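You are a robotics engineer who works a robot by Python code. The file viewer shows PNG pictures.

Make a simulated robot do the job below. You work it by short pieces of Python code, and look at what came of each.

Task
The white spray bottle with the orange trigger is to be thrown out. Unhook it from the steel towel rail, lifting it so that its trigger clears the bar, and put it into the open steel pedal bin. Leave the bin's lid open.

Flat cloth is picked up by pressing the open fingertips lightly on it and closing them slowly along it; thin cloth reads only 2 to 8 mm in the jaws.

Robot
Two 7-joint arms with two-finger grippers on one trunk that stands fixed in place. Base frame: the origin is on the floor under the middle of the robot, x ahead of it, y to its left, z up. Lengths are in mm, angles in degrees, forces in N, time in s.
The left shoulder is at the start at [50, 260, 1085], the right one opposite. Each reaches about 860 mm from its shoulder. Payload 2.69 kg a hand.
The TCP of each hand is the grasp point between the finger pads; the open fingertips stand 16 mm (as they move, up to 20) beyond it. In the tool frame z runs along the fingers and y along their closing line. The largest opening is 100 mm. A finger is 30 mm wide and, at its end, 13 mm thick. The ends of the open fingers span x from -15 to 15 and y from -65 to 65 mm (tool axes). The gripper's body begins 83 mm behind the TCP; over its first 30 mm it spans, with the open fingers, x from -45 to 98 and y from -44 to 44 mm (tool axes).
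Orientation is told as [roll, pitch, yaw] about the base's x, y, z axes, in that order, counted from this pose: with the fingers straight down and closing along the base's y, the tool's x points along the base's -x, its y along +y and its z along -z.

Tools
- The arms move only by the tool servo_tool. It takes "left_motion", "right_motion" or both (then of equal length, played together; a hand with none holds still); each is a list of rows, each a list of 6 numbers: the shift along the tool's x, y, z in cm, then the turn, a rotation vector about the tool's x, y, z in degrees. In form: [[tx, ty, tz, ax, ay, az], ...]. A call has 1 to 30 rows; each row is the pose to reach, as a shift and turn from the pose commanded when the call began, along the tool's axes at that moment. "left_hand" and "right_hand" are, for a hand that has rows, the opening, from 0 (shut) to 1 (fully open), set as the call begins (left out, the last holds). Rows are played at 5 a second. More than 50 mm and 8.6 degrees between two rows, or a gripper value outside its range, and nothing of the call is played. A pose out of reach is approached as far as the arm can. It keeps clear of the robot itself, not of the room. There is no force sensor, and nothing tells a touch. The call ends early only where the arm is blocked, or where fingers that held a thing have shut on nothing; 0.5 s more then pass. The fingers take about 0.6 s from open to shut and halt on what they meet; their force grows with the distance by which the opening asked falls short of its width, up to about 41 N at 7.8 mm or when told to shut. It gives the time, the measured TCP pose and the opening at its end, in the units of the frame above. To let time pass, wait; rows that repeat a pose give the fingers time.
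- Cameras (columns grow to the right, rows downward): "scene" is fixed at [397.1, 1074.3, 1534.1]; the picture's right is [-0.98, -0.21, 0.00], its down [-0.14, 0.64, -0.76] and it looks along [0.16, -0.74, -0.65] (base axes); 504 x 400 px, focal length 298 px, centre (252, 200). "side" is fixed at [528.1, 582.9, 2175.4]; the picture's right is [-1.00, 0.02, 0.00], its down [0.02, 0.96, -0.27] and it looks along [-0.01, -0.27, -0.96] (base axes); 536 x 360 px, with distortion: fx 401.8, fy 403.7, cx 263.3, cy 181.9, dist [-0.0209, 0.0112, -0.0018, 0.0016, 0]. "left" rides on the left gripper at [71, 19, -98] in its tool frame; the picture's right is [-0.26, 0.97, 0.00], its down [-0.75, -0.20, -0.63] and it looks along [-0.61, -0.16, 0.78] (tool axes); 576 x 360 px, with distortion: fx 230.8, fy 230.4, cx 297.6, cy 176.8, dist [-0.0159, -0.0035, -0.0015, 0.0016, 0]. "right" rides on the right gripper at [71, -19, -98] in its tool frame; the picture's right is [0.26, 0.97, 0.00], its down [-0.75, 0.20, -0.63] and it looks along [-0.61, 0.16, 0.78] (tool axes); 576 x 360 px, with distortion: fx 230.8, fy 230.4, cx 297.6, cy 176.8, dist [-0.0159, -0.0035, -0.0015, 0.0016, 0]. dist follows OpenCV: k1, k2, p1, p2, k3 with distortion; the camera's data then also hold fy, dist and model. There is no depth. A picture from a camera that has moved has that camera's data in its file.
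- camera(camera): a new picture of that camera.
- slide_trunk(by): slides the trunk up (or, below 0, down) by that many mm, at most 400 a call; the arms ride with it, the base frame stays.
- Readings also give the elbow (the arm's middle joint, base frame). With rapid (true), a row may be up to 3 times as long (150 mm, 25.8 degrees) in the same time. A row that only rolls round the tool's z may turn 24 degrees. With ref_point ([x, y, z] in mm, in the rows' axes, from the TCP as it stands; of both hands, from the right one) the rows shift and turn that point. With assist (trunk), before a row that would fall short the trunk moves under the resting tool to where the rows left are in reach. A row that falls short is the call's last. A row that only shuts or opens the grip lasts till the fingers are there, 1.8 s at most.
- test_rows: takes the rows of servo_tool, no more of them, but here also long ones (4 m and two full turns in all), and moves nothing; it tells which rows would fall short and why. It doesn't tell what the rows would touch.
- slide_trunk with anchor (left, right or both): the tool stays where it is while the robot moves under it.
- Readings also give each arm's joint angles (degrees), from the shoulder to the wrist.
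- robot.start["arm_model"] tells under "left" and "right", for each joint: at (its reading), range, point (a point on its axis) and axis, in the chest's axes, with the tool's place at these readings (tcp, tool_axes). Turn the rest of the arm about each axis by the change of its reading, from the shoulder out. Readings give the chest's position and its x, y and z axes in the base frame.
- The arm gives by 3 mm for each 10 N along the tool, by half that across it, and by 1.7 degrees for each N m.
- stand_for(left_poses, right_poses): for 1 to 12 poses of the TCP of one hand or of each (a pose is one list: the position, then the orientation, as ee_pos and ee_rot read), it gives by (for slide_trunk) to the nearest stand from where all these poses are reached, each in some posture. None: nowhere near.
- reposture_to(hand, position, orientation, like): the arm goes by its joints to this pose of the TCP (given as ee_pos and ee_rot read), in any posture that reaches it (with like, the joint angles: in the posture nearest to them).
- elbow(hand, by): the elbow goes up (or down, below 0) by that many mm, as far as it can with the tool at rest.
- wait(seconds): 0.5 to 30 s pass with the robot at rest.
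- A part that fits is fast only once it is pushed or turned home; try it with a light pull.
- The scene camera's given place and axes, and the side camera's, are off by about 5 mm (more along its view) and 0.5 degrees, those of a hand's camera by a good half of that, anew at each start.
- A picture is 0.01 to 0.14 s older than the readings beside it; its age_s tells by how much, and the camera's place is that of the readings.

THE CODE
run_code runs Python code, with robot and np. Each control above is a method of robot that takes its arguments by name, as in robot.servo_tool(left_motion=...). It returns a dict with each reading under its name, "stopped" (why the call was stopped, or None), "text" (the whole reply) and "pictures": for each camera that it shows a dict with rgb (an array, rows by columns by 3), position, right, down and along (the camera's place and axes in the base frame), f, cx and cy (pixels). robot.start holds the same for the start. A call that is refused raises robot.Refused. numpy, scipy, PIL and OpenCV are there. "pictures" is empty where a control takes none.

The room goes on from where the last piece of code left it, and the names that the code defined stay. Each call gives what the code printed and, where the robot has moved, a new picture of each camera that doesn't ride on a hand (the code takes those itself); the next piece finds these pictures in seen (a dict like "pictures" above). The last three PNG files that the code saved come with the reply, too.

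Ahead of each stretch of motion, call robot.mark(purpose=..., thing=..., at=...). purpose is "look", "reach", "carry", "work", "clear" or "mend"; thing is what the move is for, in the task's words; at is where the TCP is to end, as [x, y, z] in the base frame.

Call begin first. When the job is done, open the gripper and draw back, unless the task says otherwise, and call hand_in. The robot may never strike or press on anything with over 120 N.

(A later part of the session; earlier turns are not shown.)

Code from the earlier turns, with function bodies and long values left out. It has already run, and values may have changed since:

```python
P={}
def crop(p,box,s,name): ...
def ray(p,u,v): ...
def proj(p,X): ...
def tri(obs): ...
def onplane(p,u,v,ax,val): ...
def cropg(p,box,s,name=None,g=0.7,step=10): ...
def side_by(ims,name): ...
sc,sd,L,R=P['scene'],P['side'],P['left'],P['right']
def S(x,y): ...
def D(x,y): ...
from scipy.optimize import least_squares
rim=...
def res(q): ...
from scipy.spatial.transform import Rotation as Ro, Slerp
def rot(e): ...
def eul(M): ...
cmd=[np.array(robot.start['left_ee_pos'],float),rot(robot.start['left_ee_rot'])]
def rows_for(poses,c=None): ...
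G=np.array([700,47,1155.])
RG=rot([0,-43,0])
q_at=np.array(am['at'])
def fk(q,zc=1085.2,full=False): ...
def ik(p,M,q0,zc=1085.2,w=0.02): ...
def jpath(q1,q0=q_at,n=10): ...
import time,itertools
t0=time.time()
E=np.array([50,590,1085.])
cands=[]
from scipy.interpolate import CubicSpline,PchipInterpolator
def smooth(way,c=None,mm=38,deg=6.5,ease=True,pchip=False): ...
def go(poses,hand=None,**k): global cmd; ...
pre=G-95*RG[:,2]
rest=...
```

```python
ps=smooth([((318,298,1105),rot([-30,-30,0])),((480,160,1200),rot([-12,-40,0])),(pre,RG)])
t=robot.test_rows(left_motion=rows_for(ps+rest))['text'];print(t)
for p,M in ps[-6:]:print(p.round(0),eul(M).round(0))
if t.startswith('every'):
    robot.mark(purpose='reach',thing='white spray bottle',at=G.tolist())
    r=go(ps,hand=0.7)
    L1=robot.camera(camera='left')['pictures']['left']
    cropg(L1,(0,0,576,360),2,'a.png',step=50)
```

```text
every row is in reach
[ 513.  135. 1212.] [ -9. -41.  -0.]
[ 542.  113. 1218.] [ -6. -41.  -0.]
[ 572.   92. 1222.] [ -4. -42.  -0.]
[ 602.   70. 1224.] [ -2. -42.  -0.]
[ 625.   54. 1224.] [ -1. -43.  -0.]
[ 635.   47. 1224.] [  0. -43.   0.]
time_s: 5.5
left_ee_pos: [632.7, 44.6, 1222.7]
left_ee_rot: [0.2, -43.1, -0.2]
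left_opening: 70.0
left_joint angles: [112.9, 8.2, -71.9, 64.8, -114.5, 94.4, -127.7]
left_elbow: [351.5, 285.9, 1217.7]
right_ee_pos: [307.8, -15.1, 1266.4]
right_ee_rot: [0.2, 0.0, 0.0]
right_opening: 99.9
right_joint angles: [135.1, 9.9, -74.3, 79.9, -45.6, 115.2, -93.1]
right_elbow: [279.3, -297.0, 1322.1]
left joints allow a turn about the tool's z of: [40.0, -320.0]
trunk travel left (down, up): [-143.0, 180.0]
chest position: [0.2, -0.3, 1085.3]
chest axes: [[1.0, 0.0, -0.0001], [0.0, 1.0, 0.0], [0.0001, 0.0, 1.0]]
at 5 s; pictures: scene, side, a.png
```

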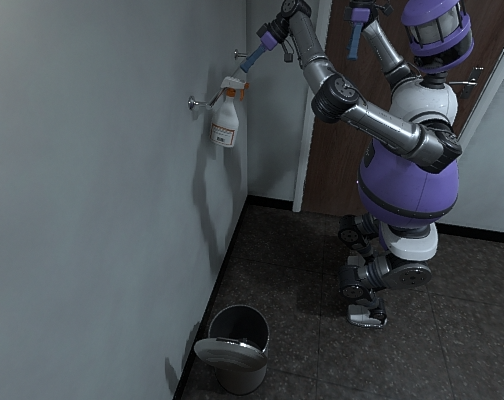

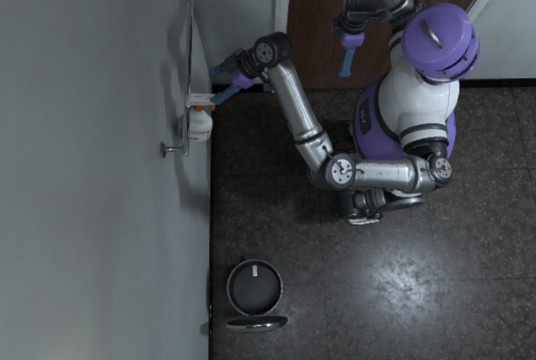

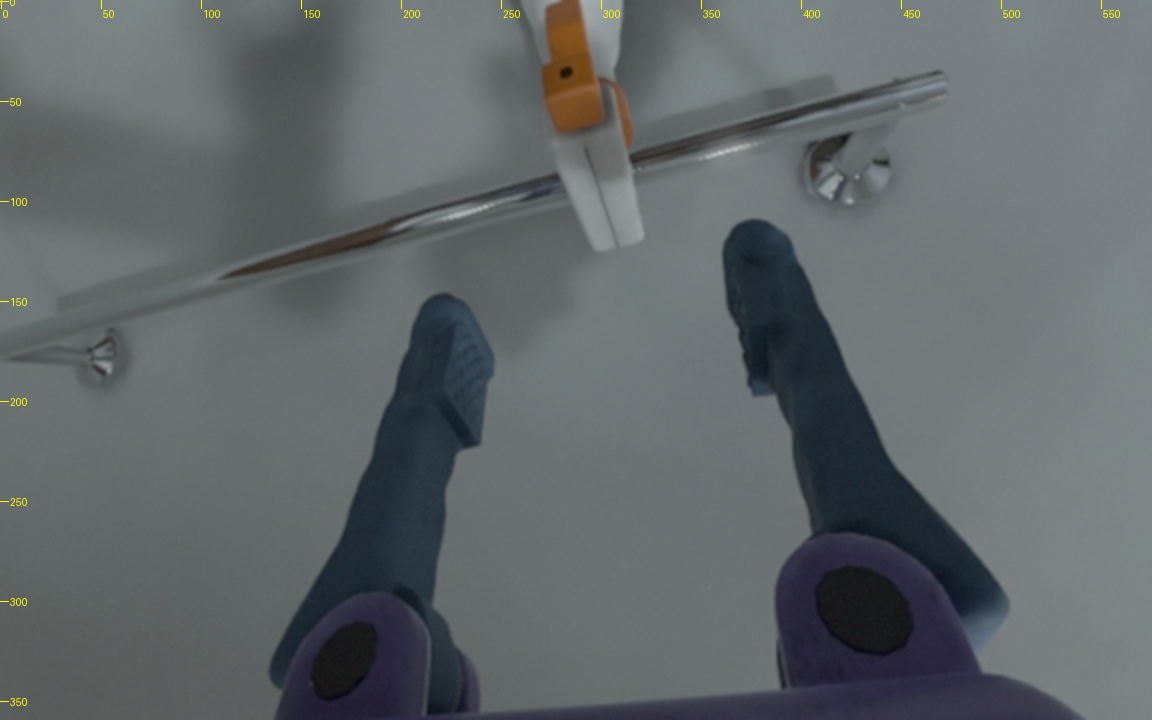

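```python
def avg(c,n=6):
    ps=[robot.camera(camera=c)['pictures'][c] for _ in range(n)]
    p=dict(ps[-1]);p['rgb']=np.mean([q['rgb'] for q in ps],0);return p
sc1=avg('scene');sd1=avg('side')
r=robot.camera(camera='left');print(r['text']);L1=r['pictures']['left'];print(L1['position'])
print('nozzle',tri([S(634,405),(L1,282.5,35.7)]),tri([D(652,317),(L1,282.5,35.7)]),tri([(R,284.7,271.3),(L1,282.5,35.7)]))
print('head back top',tri([S(452,338),(L1,308.5,122.5)]),tri([D(408,292),(L1,308.5,122.5)]),tri([(R,276,303),(L1,308.5,122.5)]))
print('rail end',tri([(L,295,313.5),(L1,472,42)]),tri([S(315,572),D(365,760),(L1,472,42)]))
cropg(L1,(240,0,360,135),7,'a.png')
cropg(sc1,(200,55,270,155),11,'b.png',step=5)
```

```text
taken
[ 515.    64.7 1248.3]
nozzle (array([ 630.2,   51.2, 1154.4]), [array([0.7, 0.9]), array([1.1, 7.7])]) (array([ 636. ,   48.2, 1146.9]), [array([0.4, 1.1]), array([-3.5,  4.7])]) (array([ 646.1,   49.5, 1136.2]), [array([ 0.1, -0.1]), array([-0.1,  0.4])])
head back top (array([ 713.1,   49.5, 1175.4]), [array([0.4, 1.3]), array([0.1, 4.9])]) (array([ 719.1,   47.9, 1169.7]), [array([0.2, 0.8]), array([-1.7,  1.7])]) (array([ 720.5,   49.6, 1166.6]), [array([-0. ,  0.7]), array([-0.4, -1.4])])
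rail end (array([ 725.1,  203.8, 1130.9]), [array([-0.1, -0.4]), array([0.2, 1. ])]) (array([ 731.2,  203.5, 1132.8]), [array([-0.4,  1.2]), array([1.8, 0.1]), array([-3.1,  7.5])])
at 5 s; pictures: a.png, b.png
```

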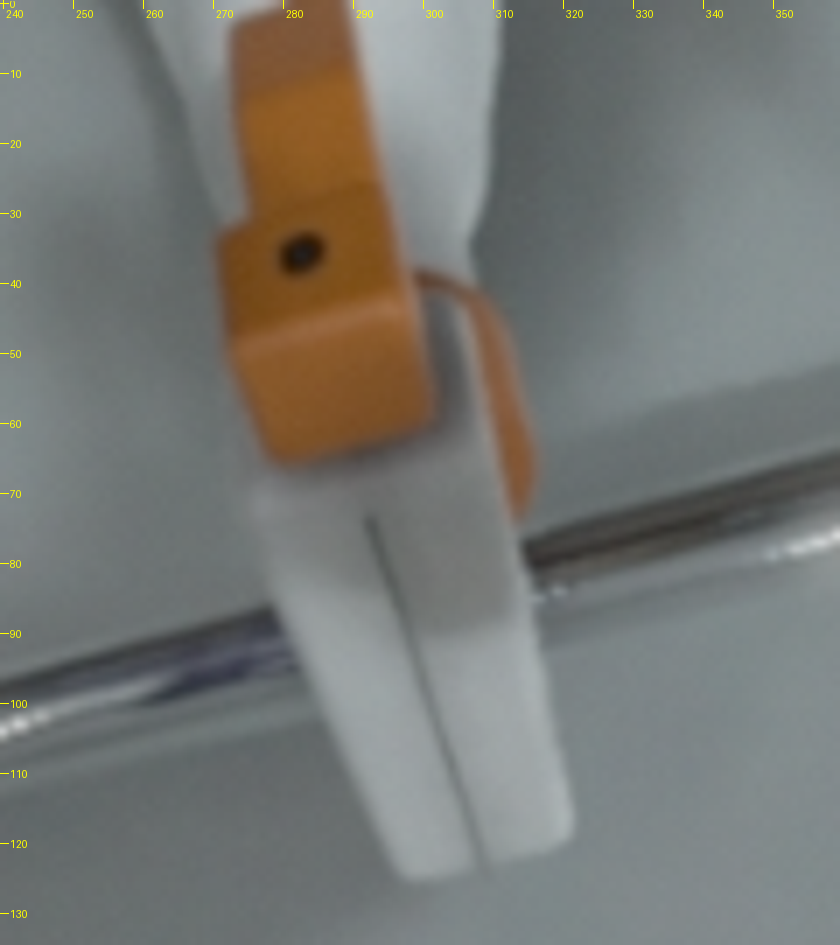

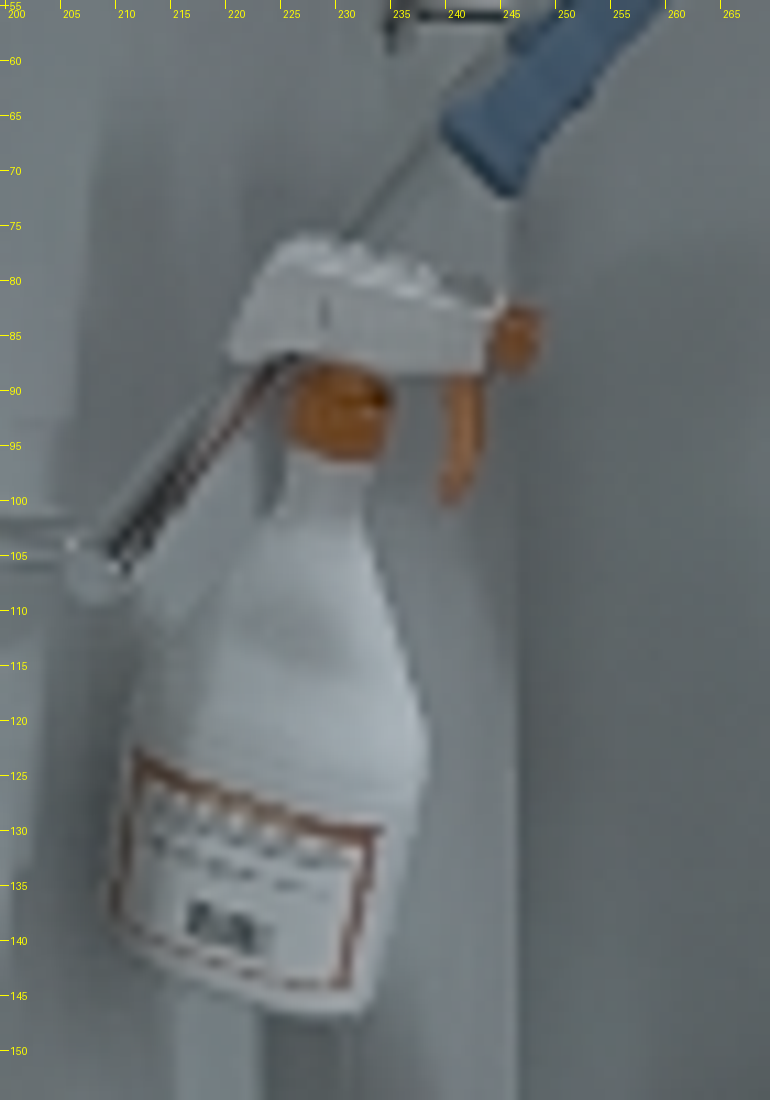

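```python
T=np.array([632.7,44.6,1222.7]);M=rot([0.2,-43.1,-0.2])
for x in (-15,15):
    for y in (35,48): print(x,y,(T+M@[x,y,17]).round(0),proj(sc1,T+M@[x,y,17]).round(1))
for n,(u,v,y) in dict(tail=(220.3,87.3,61),under=(226,86.8,61),frontlow=(243.3,88.7,61),fronttop=(244.3,83.3,61),backtop=(224.5,78,61),collartop=(231,88.5,64),collarbot=(230,96.5,64),nozzle=(248.6,85.3,50),botfront=(232.5,145.5,55),botrear=(209,139,55),shoulder_rear=(212,113,50),sh_front=(238.5,122,50),trig=(240.5,100.5,55)).items():
    print(n,onplane(sc1,u,v,1,y).round(0))
for x in (630,634,638): print('noz',onplane(L1,282.5,35.7,0,x).round(1))
for x in (712,716,720): print('backtop',onplane(L1,308.5,122.5,0,x).round(1))
for x in (728,732,736): print('bar',onplane(L1,318,82,0,x).round(1))
```

```text
-15 35 [ 655.   80. 1221.] [[240.   68.3]]
-15 48 [ 655.   93. 1221.] [[239.   69.5]]
15 35 [ 633.   80. 1200.] [[246.5  75.2]]
15 48 [ 633.   93. 1200.] [[245.6  76.5]]
tail [ 734.   61. 1145.]
under [ 713.   61. 1149.]
frontlow [ 650.   61. 1147.]
fronttop [ 646.   61. 1166.]
backtop [ 716.   61. 1179.]
collartop [ 694.   64. 1145.]
collarbot [ 699.   64. 1116.]
nozzle [ 633.   50. 1156.]
botfront [701.  55. 910.]
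botrear [800.  55. 928.]
shoulder_rear [ 778.   50. 1040.]
sh_front [ 674.   50. 1014.]
trig [ 663.   55. 1101.]
noz [ 630.    51.5 1149.7]
noz [ 634.    51.  1146.3]
noz [ 638.    50.6 1142.8]
backtop [ 712.    50.3 1171.3]
backtop [ 716.    50.  1169.8]
backtop [ 720.    49.7 1168.2]
bar [ 728.    66.  1126.9]
bar [ 732.    66.  1124.6]
bar [ 736.    66.  1122.3]
at 5 s; pictures: none, as the robot has not moved
```

```python
cmd[0]=np.array([633.7,45.6,1223.7])
G=np.array([701,50.2,1162.])
robot.mark(purpose='reach',thing='white spray bottle',at=G.tolist())
r=go(smooth([(G,RG)],mm=25))
L2=robot.camera(camera='left')['pictures']['left']
cropg(L2,(0,0,576,360),2,'a.png',step=50)
sc2=avg('scene',4);cropg(sc2,(200,55,270,155),10,'b.png',step=5)
```

```text
time_s: 7.0
left_ee_pos: [701.5, 51.8, 1162.3]
left_ee_rot: [0.1, -43.0, -0.3]
left_opening: 70.0
left_joint angles: [107.2, 5.1, -75.5, 53.5, -117.6, 83.9, -133.5]
left_elbow: [365.7, 270.0, 1186.0]
right_ee_pos: [307.7, -15.0, 1266.5]
right_ee_rot: [0.2, 0.0, 0.0]
right_opening: 99.9
right_joint angles: [135.1, 9.9, -74.3, 79.9, -45.6, 115.2, -93.1]
right_elbow: [279.3, -297.0, 1322.1]
left joints allow a turn about the tool's z of: [40.0, -320.0]
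trunk travel left (down, up): [-143.0, 180.0]
chest position: [0.1, -0.2, 1085.3]
chest axes: [[1.0, 0.0, 0.0], [0.0, 1.0, -0.0001], [0.0, 0.0001, 1.0]]
at 7 s; pictures: scene, side, a.png, b.png
```

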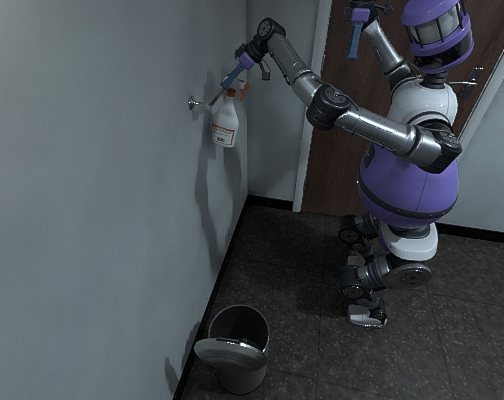

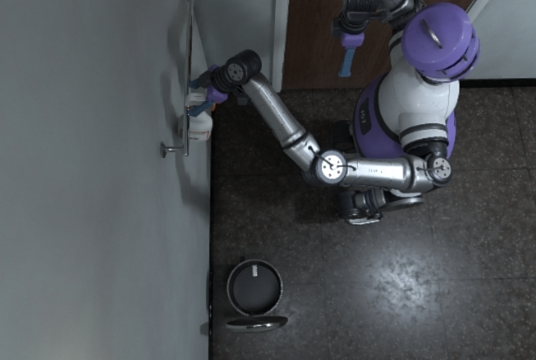

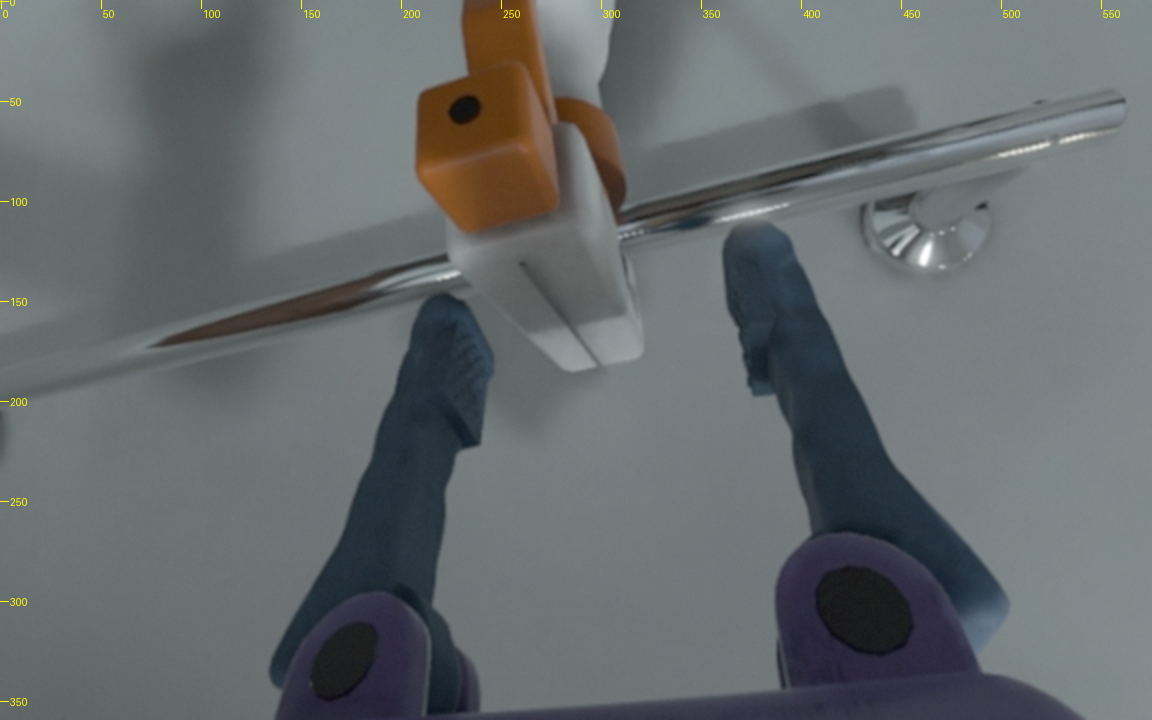

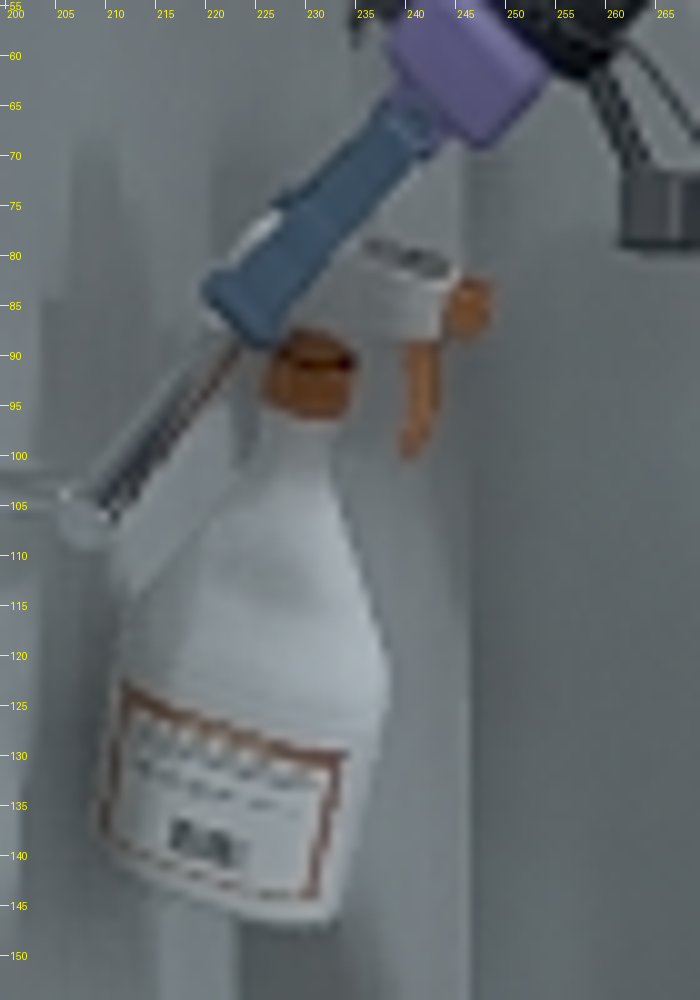

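```python
print('nozzle',tri([(L1,282.5,35.7),(L2,231.8,54.2)]))
print('backtop',tri([(L1,308.5,122.5),(L2,300,182.5)]))
print('seam front',tri([(L1,292.2,73),(L2,260.3,130.3)]))
print('rail end',tri([(L1,472,42),(L2,561,53)]))
print(L2['position'])
T=np.array(r['left_ee_pos']);M=rot(r['left_ee_rot'])
for x in (-15,15):
    for y in (11,40): print(x,y,(T+M@[x,y,17]).round(0),proj(sc1,T+M@[x,y,17]).round(1))
```

```text
nozzle (array([ 632.5,   51.2, 1147.3]), [array([-0.1, -0.4]), array([0.4, 0.9])])
backtop (array([ 711.8,   49.7, 1171.1]), [array([-0.7, -0.1]), array([1.2, 0.2])])
seam front (array([ 647.9,   50.8, 1161.7]), [array([-0.4, -0.3]), array([1. , 0.6])])
rail end (array([ 731. ,  208.4, 1125.7]), [array([ 0.4, -1. ]), array([-0.9,  1.5])])
[ 584.8   69.8 1187.3]
-15 11 [ 724.   63. 1160.] [[222.6  83.5]]
-15 40 [ 724.   92. 1160.] [[220.1  86.4]]
15 11 [ 702.   63. 1140.] [[228.9  89.8]]
15 40 [ 702.   92. 1140.] [[226.6  92.9]]
at 7 s; pictures: none, as the robot has not moved
```

```python
r=go([(cmd[0],cmd[1])],hand=0)
L3=robot.camera(camera='left')['pictures']['left']
cropg(L3,(0,0,576,360),2,'a.png',step=50)
sc2=avg('scene',4);cropg(sc2,(200,55,270,155),10,'b.png',step=5)
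```

```text
time_s: 7.8
left_ee_pos: [701.3, 51.4, 1162.0]
left_ee_rot: [0.2, -43.0, -0.4]
left_opening: 24.0
left_joint angles: [107.2, 5.0, -75.5, 53.6, -117.6, 83.9, -133.5]
left_elbow: [365.7, 270.0, 1186.0]
right_ee_pos: [307.7, -15.1, 1266.5]
right_ee_rot: [0.2, 0.0, 0.0]
right_opening: 99.9
right_joint angles: [135.1, 9.9, -74.3, 79.9, -45.6, 115.2, -93.1]
right_elbow: [279.3, -297.0, 1322.1]
left joints allow a turn about the tool's z of: [40.0, -320.0]
trunk travel left (down, up): [-143.0, 180.0]
chest position: [0.1, -0.4, 1085.3]
chest axes: [[1.0, 0.0, 0.0], [0.0, 1.0, 0.0001], [0.0, -0.0001, 1.0]]
at 8 s; pictures: scene, side, a.png, b.png
```

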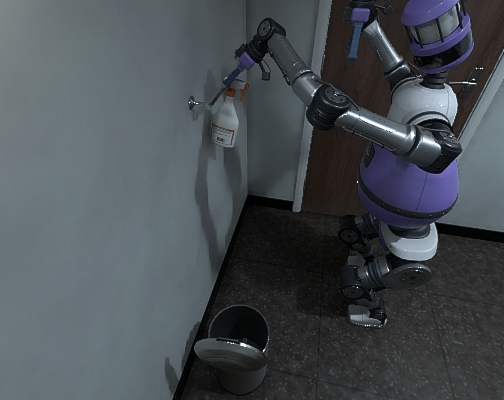

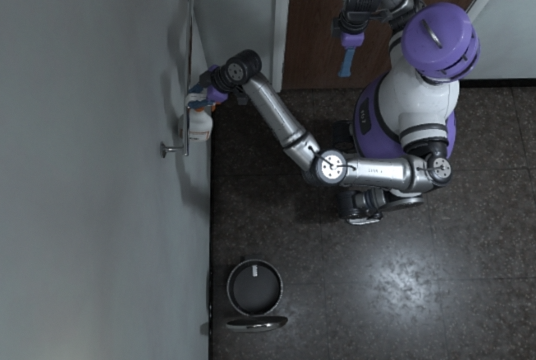

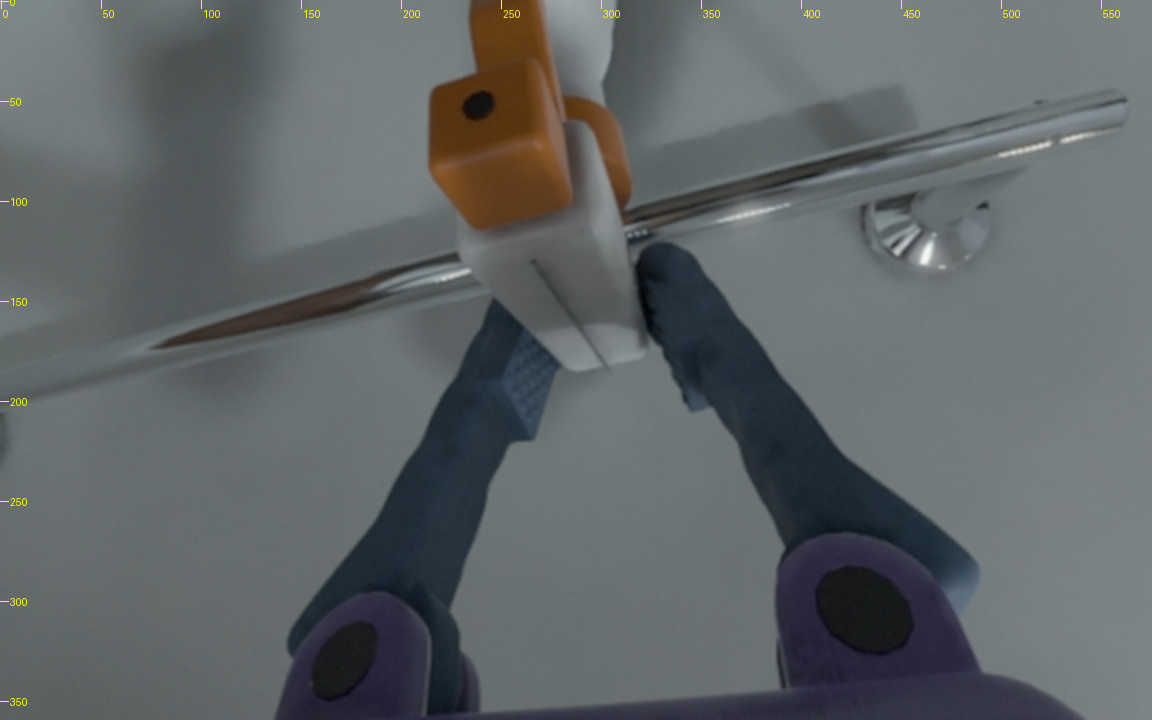

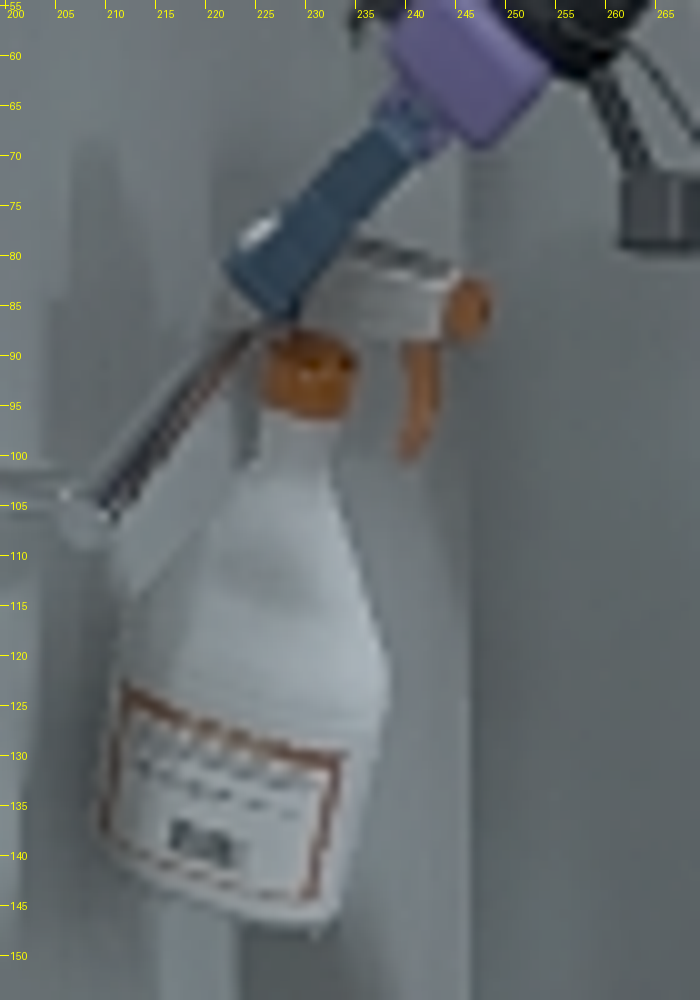

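```python
end=G+[-105,15,55]
ps=smooth([(G+[-4,0,22],RG),(G+[-32,0,50],rot([0,-42,0])),(end,rot([0,-35,2]))],mm=18,pchip=True)
for p,M in ps:print((p-G).round(0),eul(M).round(0))
robot.mark(purpose='carry',thing='white spray bottle',at=end.tolist())
r=go(ps)
L4=robot.camera(camera='left')['pictures']['left']
cropg(L4,(0,0,576,360),2,'a.png',step=50)
sc2=avg('scene',4);cropg(sc2,(200,40,310,155),9,'b.png',step=5)
```

```text
[-1.  0.  7.] [  0. -43.   0.]
[-4.  0. 21.] [  0. -43.   0.]
[-12.   0.  35.] [  0. -43.   0.]
[-24.   0.  46.] [  0. -42.   0.]
[-39.   0.  51.] [ -0. -42.   0.]
[-56.   2.  53.] [ -0. -40.   0.]
[-72.   6.  54.] [ -0. -39.   1.]
[-88.  10.  55.] [ -0. -37.   1.]
[-99.  13.  55.] [ -0. -36.   2.]
[-105.   15.   55.] [  0. -35.   2.]
time_s: 11.0
left_ee_pos: [596.1, 67.6, 1217.8]
left_ee_rot: [-0.2, -35.2, 2.0]
left_opening: 24.0
left_joint angles: [113.0, 11.2, -69.2, 69.0, -108.7, 103.0, -124.9]
left_elbow: [350.9, 307.0, 1218.1]
right_ee_pos: [308.8, -14.4, 1266.5]
right_ee_rot: [0.2, 0.0, 0.0]
right_opening: 99.9
right_joint angles: [135.2, 9.9, -74.3, 79.7, -45.6, 115.3, -93.2]
right_elbow: [279.6, -295.7, 1320.9]
left joints allow a turn about the tool's z of: [40.0, -300.0]
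trunk travel left (down, up): [-143.0, 180.0]
chest position: [0.0, 0.9, 1084.9]
chest axes: [[1.0, 0.0, -0.0008], [0.0, 1.0, -0.0001], [0.0008, 0.0001, 1.0]]
at 11 s; pictures: scene, side, a.png, b.png
```

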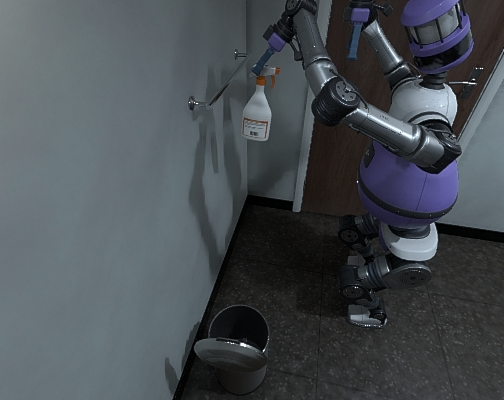

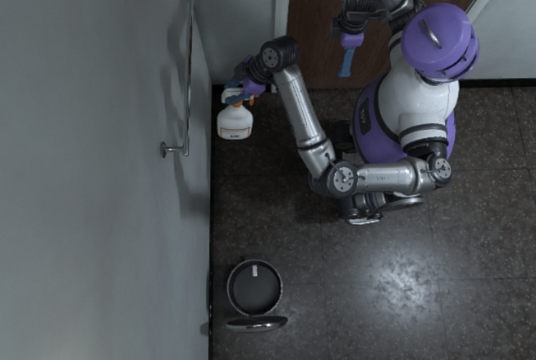

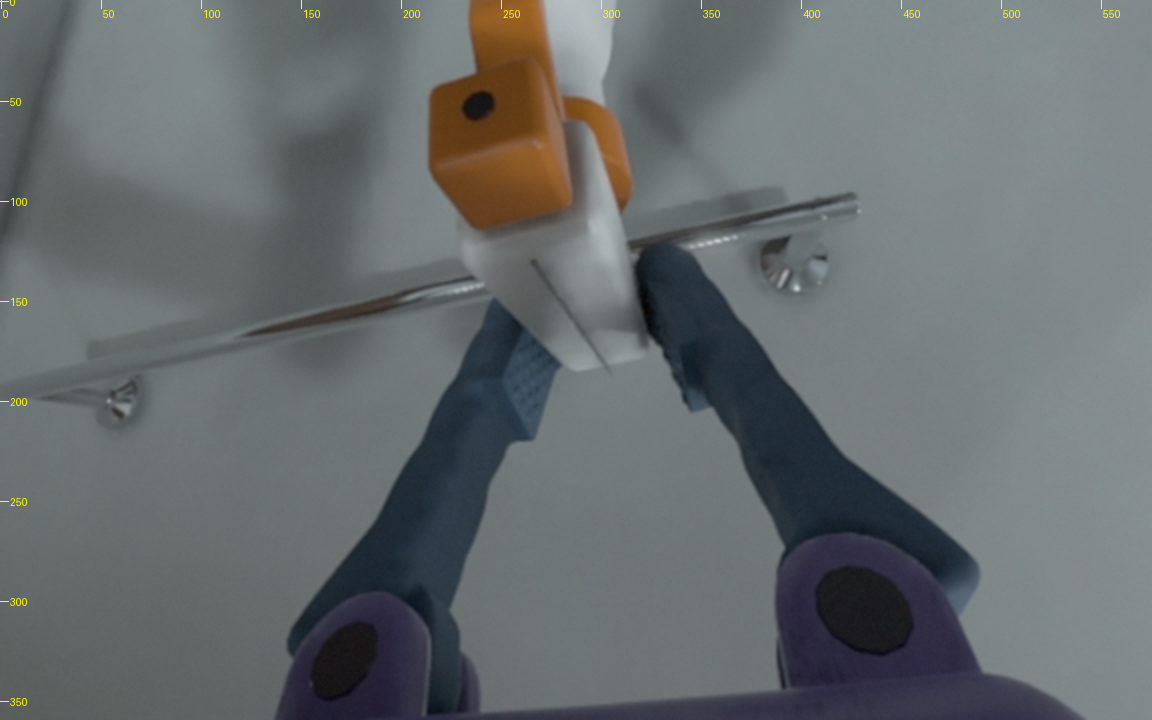

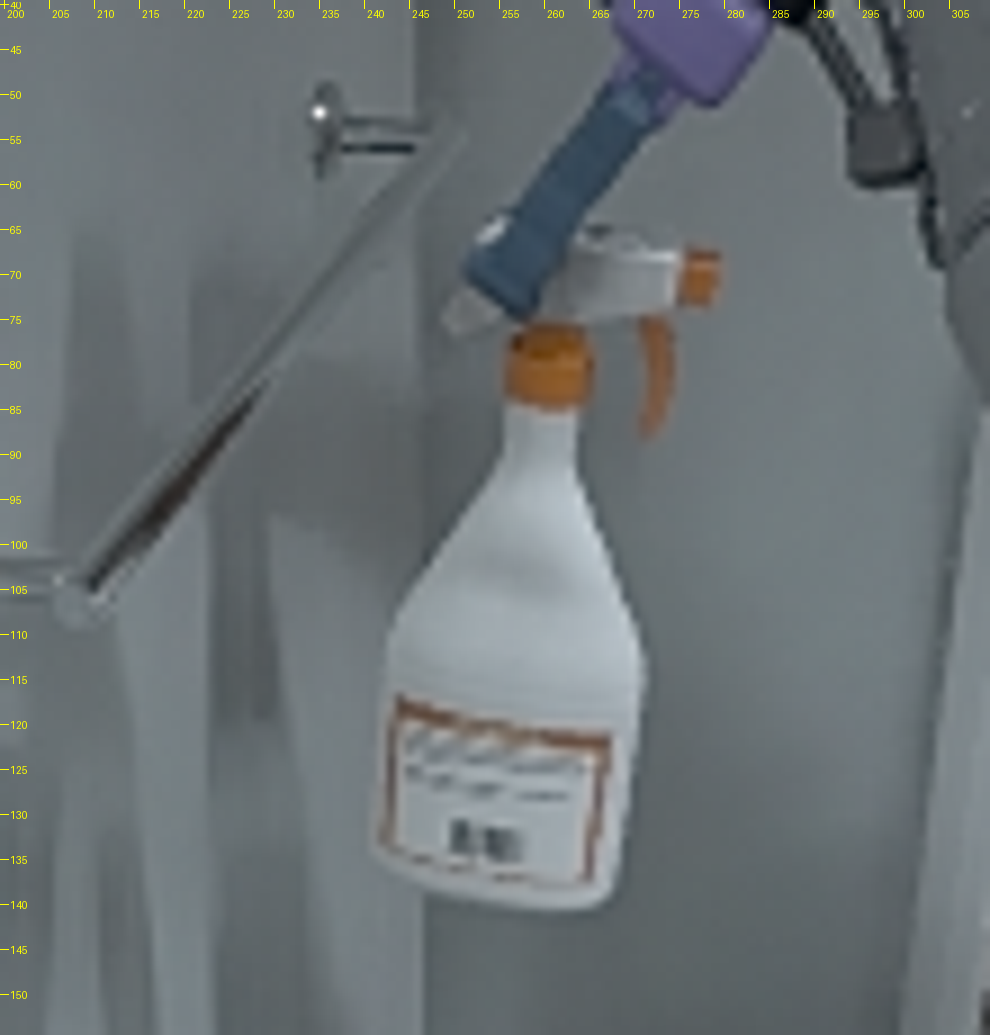

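```python
T=np.array(r['left_ee_pos']);M=rot(r['left_ee_rot'])
Bt={}
for n,(u,v,y) in dict(fing1=(251,69.5,85),fing2=(258,75.3,85),nozzle=(279.5,70,66),botfront=(267.5,139,68),botrear=(241,133.5,70),shf=(271,113,66),shr=(242.7,109,69),trig=(272,88,70),cam1=(294,59.5,105),cam2=(301,60,105),cam3=(293.5,53,105),body=(279,51,105)).items():
    X=onplane(sc2,u,v+3.2,1,y);Bt[n]=M.T@(X-T);print(n,X.round(0),Bt[n].round(0),(rot([0,-31,0])@Bt[n]).round(0))
C=np.array([567.5,538.7]);hd=np.array([np.cos(np.radians(28.3)),np.sin(np.radians(28.3))])
for off in (15,25):
  for pit in (-30,-35):
    xy=C-off*hd;RB=rot([0,pit,28])
    ps=smooth([((565,330,1060),rot([0,-32,14])),((*(xy+[0,-15]),790),rot([0,pit,26])),((*xy,650),RB)],mm=42,pchip=True)
    ex=[(np.array([*xy,z]),RB) for z in (520,500,485,470,455,440,425)]
    print(off,pit,len(ps),robot.test_rows(left_motion=rows_for(ps+ex))['text'])
```

```text
fing1 [ 617.   85. 1211.] [-13.  17.  18.] [21. 17. -8.]
fing2 [ 593.   85. 1194.] [16. 18. 18.] [ -4.  18. -23.]
nozzle [ 525.   66. 1210.] [ 63.   1. -34.] [-71.   1.  -3.]
botfront [556.  68. 950.] [187.   2. 195.] [ -60.    2. -264.]
botrear [661.  70. 963.] [ 94.   1. 245.] [  46.    1. -259.]
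shf [ 547.   66. 1057.] [133.   0. 103.] [ -61.    0. -156.]
shr [ 652.   69. 1064.] [ 43.   0. 158.] [  44.    0. -158.]
trig [ 547.   70. 1150.] [79.  4. 27.] [-54.   4. -64.]
cam1 [ 477.  105. 1256.] [ 74.  41. -99.] [-114.   41.   47.]
cam2 [ 456.  105. 1256.] [  91.   42. -111.] [-136.   42.   48.]
cam3 [ 481.  105. 1275.] [  60.   41. -112.] [-110.   41.   65.]
body [ 525.  105. 1278.] [ 22.  40. -89.] [-65.  40.  65.]
15 -30 21 left hand would fall short: row 27, 28 (row 27: the arm is stretched; short by 14.0 mm and 0.0 degrees; the last pose is in reach with the trunk moved by -50.0 mm; with assist the robot looks for a place from which the rows are in reach)
15 -35 21 left hand would fall short: row 27, 28 (row 27: the arm is stretched; short by 11.0 mm and 0.0 degrees; the last pose is in reach with the trunk moved by -100.0 mm; with assist the robot looks for a place from which the rows are in reach)
25 -30 21 left hand would fall short: row 27, 28 (row 27: the arm is stretched; short by 5.0 mm and 0.0 degrees; the last pose is in reach with the trunk moved by -100.0 mm; with assist the robot looks for a place from which the rows are in reach)
25 -35 21 left hand would fall short: row 28 (row 28: the arm is stretched; short by 15.0 mm and 0.0 degrees; the last pose is in reach with the trunk moved by -100.0 mm; with assist the robot looks for a place from which the rows are in reach)
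at 11 s; pictures: scene, side
```

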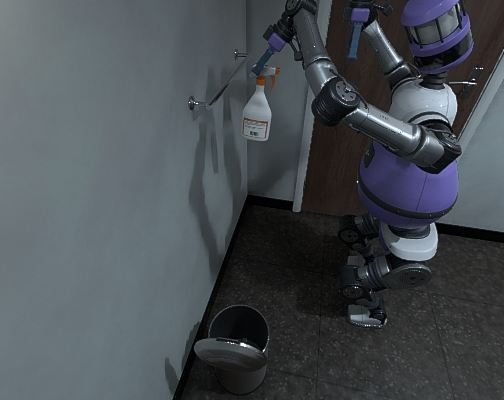

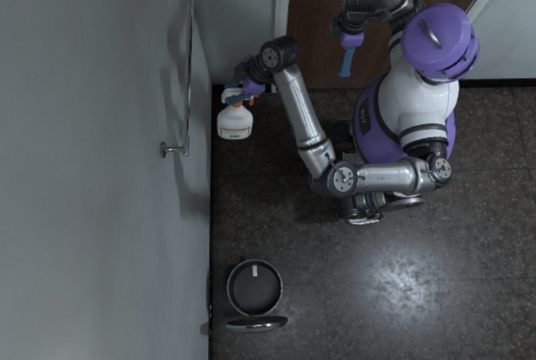

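```python
xy=C-18*hd;RB=rot([0,-30,28])
ps=smooth([((565,330,1060),rot([0,-32,14])),((*(xy+[0,-15]),800),rot([0,-30,26])),((*xy,660),RB)],mm=40,pchip=True)
print(len(ps),robot.test_rows(left_motion=rows_for(ps))['text'])
robot.mark(purpose='carry',thing='white spray bottle',at=[*xy.tolist(),310])
r=go(ps)
L5=robot.camera(camera='left')['pictures']['left']
cropg(L5,(0,0,576,360),2,'a.png',step=50)
sc2=avg('scene',4);sd2=avg('side',4);R2=avg('right',4)
side_by([cropg(sc2,(180,200,320,400),4),cropg(sd2,(205,220,335,345),5),cropg(R2,(340,50,500,190),4)],'b.png')
```

```text
22 every row is in reach
time_s: 16.0
left_ee_pos: [552.3, 531.8, 661.3]
left_ee_rot: [0.0, -30.1, 27.9]
left_opening: 24.0
left_joint angles: [57.2, 63.6, -87.2, 78.6, -131.0, 43.2, -115.2]
left_elbow: [187.9, 547.0, 998.2]
right_ee_pos: [308.7, -13.9, 1266.6]
right_ee_rot: [0.1, 0.0, 0.0]
right_opening: 99.9
right_joint angles: [135.1, 9.9, -74.3, 79.9, -45.7, 115.2, -93.1]
right_elbow: [278.0, -297.7, 1320.1]
left joints allow a turn about the tool's z of: [60.0, -330.0]
trunk travel left (down, up): [-143.0, 180.0]
chest position: [0.2, -0.5, 1085.9]
chest axes: [[1.0, 0.0, -0.0007], [0.0, 1.0, -0.0006], [0.0007, 0.0006, 1.0]]
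at 16 s; pictures: scene, side, a.png, b.png
```

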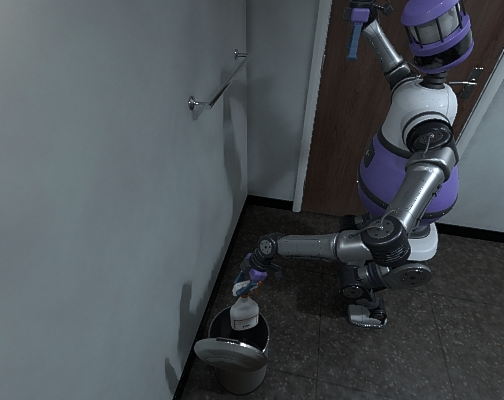

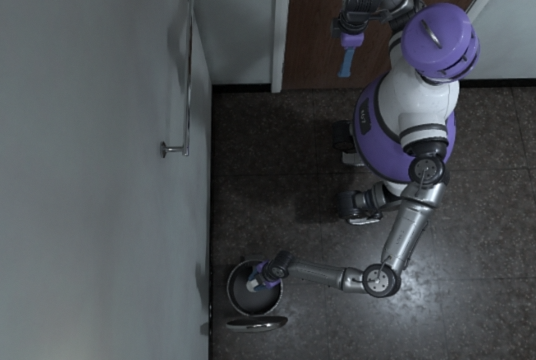

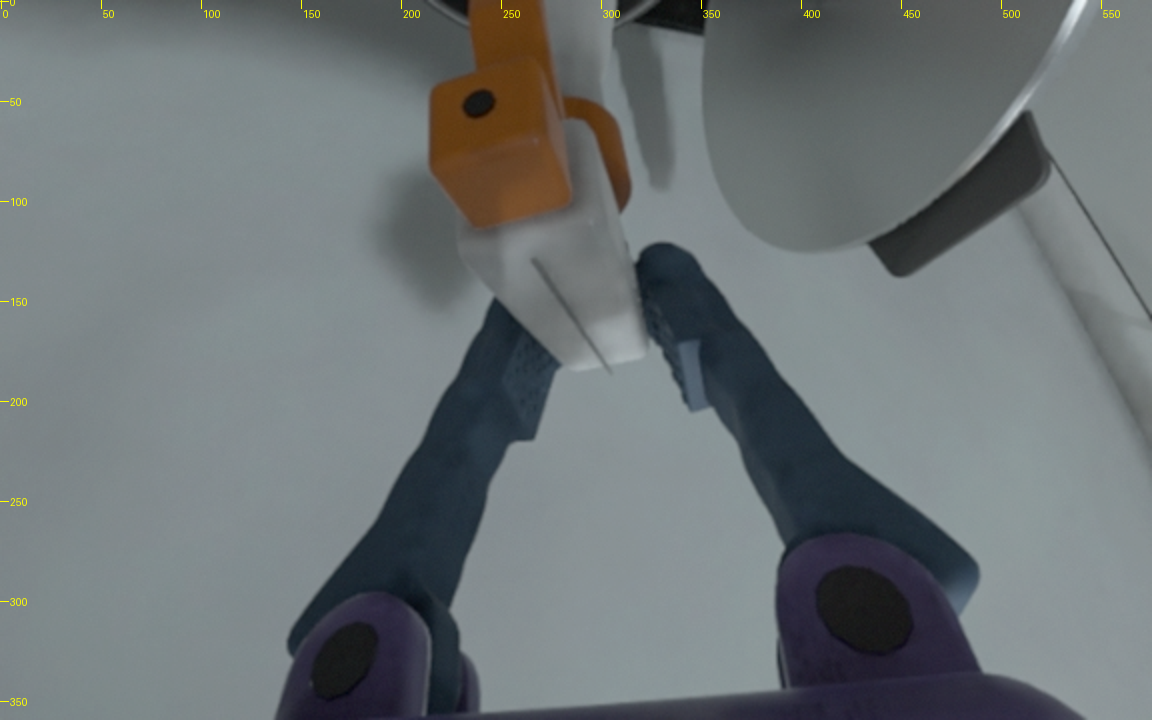

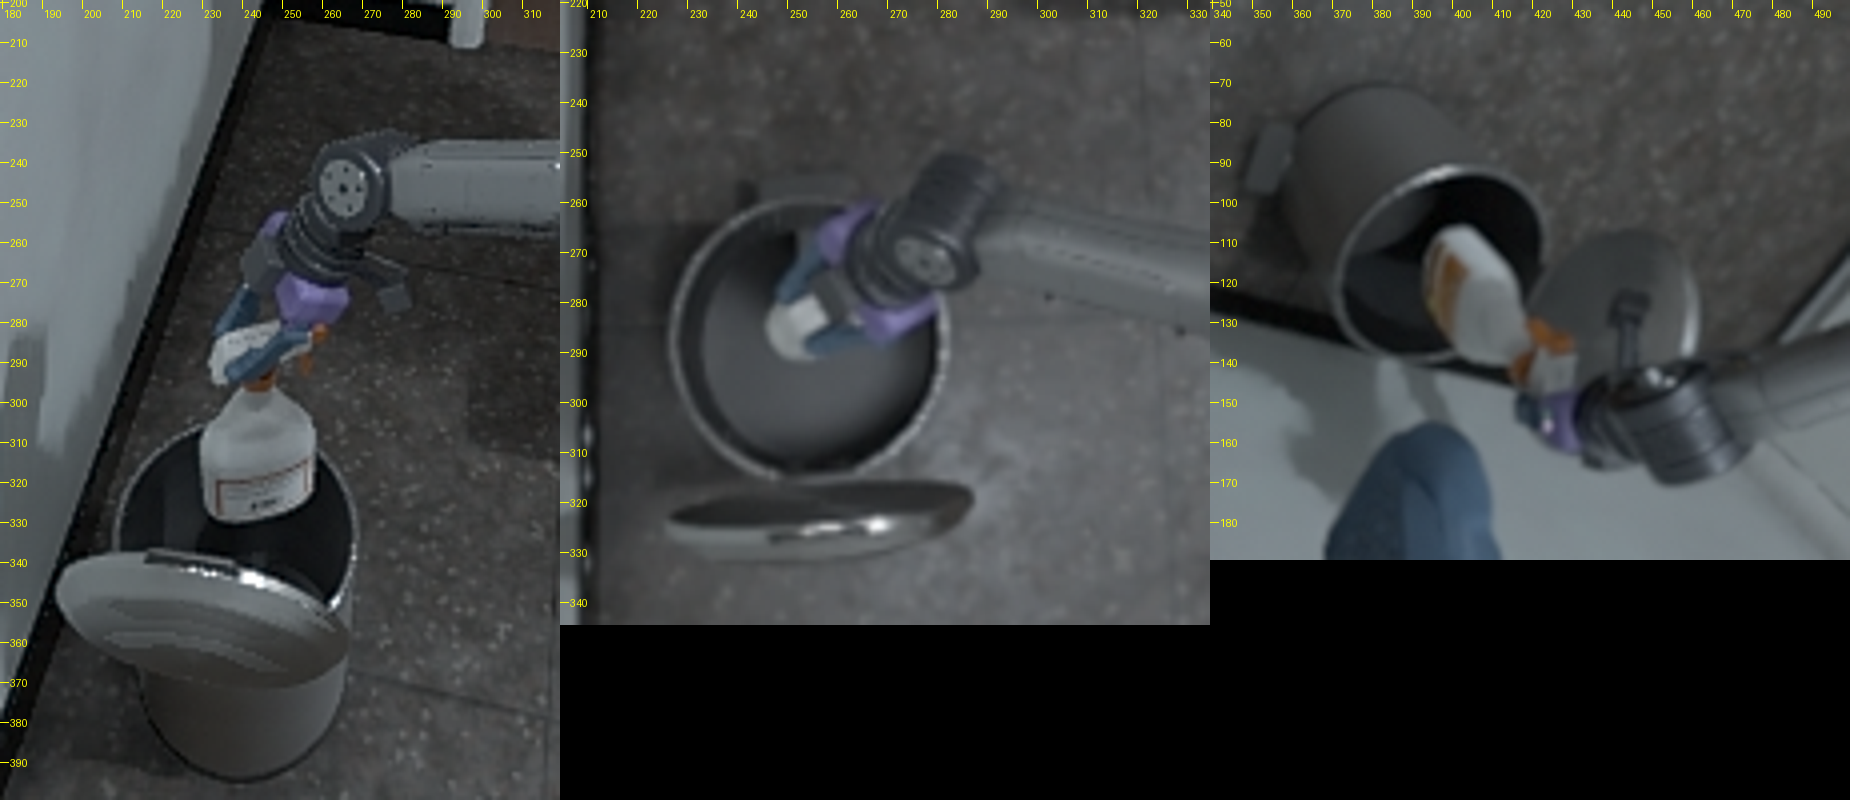

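```python
robot.mark(purpose='carry',thing='white spray bottle',at=[*xy.tolist(),310])
z0=r['chest position'][2]
r=robot.slide_trunk(by=-142);print(r['text'])
cmd[0]=cmd[0]+[0,0,r['chest position'][2]-z0];print(cmd[0])
L6=robot.camera(camera='left')['pictures']['left']
im=cropg(L6,(0,0,576,360),2,None,step=50)
from PIL import ImageDraw
d=ImageDraw.Draw(im)
for a in np.radians(np.arange(-60,130,10)):
    u,v=proj(L6,[C[0]+120.5*np.cos(a),C[1]+120.5*np.sin(a),341.5])[0];d.ellipse([2*u-1,2*v-1,2*u+3,2*v+3],fill='red')
im.save('a.png')
print(robot.test_rows(left_motion=rows_for([(np.array([*xy,z]),RB) for z in (450,400,350,330,320,310,305,300,295,290)]))['text'])
```

```text
time_s: 18.3
left_ee_pos: [552.5, 533.2, 519.1]
left_ee_rot: [-0.2, -30.1, 28.0]
left_opening: 24.0
left_joint angles: [58.5, 63.7, -89.1, 78.6, -130.8, 42.8, -114.6]
left_elbow: [187.8, 547.9, 859.1]
right_ee_pos: [307.8, -15.8, 1124.5]
right_ee_rot: [0.1, 0.0, 0.0]
right_opening: 99.9
right_joint angles: [135.1, 9.9, -74.2, 79.8, -45.7, 115.3, -93.1]
right_elbow: [280.1, -296.9, 1181.5]
trunk travel left (down, up): [-1.0, 322.0]
chest position: [0.3, 1.3, 943.4]
chest axes: [[1.0, 0.0, -0.0007], [0.0, 1.0, -0.0008], [0.0007, 0.0008, 1.0]]
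[551.65140764 530.16641224 517.5       ]
left hand would fall short: row 7, 8, 9, 10 (row 7: the arm is stretched; short by 5.0 mm and 0.0 degrees; no clear posture reaches the last pose from here; with assist the robot looks for a place from which the rows are in reach)
at 18 s; pictures: scene, side, a.png
```

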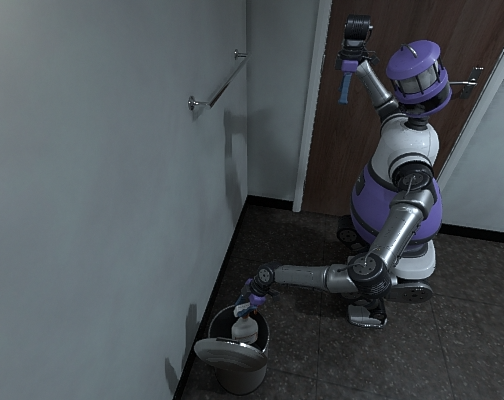

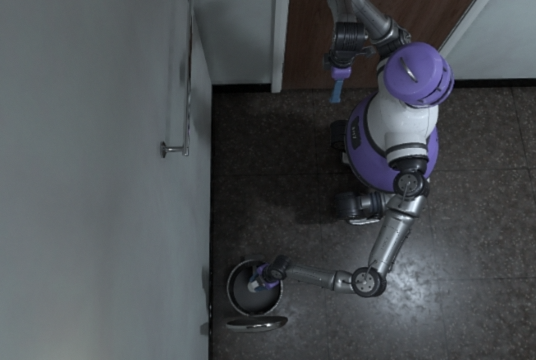

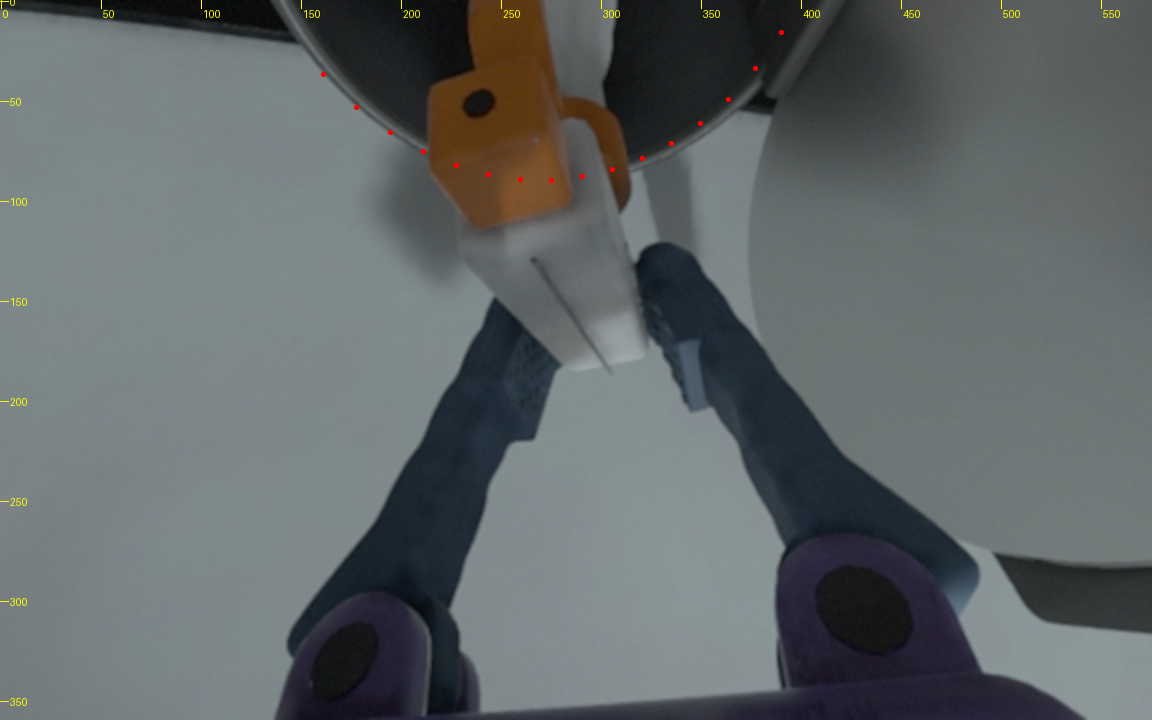

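```python
P['L6']=L6;P['L5']=L5
rim['L6']=[(139,1),(150,20),(162,37),(180,55),(200,69),(325,79),(345,69),(365,55)]
s=least_squares(res,[560,550,300,120]);print(s.x)
xy2=xy+[-2,-1]
ps=smooth([((*xy2,316),RB)],mm=24)
print(robot.test_rows(left_motion=rows_for(ps))['text'])
if s.x[2]<346:
    robot.mark(purpose='carry',thing='white spray bottle',at=[*xy2.tolist(),316])
    r=go(ps)
    L7=robot.camera(camera='left')['pictures']['left']
    cropg(L7,(0,0,576,360),2,'a.png',step=50)
    sc2=avg('scene',4);sd2=avg('side',4);R2=avg('right',4)
    side_by([cropg(sc2,(180,260,320,400),4),cropg(sd2,(205,220,335,345),5),cropg(R2,(350,60,510,200),4)],'b.png')
```

```text
[567.25861459 539.65049528 343.14621251 120.51579762]
every row is in reach
time_s: 20.9
left_ee_pos: [549.8, 528.3, 317.1]
left_ee_rot: [0.0, -30.2, 27.9]
left_opening: 24.0
left_joint angles: [42.5, 31.7, -90.8, 23.7, -111.6, 15.8, -136.0]
left_elbow: [246.0, 414.7, 729.3]
right_ee_pos: [308.0, -15.9, 1124.0]
right_ee_rot: [0.1, 0.0, 0.0]
right_opening: 99.9
right_joint angles: [135.1, 9.9, -74.2, 79.8, -45.7, 115.3, -93.1]
right_elbow: [276.8, -299.1, 1180.1]
left joints allow a turn about the tool's z of: [30.0, -330.0]
trunk travel left (down, up): [-1.0, 322.0]
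chest position: [0.4, 1.2, 943.4]
chest axes: [[1.0, 0.0, -0.0007], [0.0, 1.0, -0.0007], [0.0007, 0.0007, 1.0]]
at 21 s; pictures: scene, side, a.png, b.png
```

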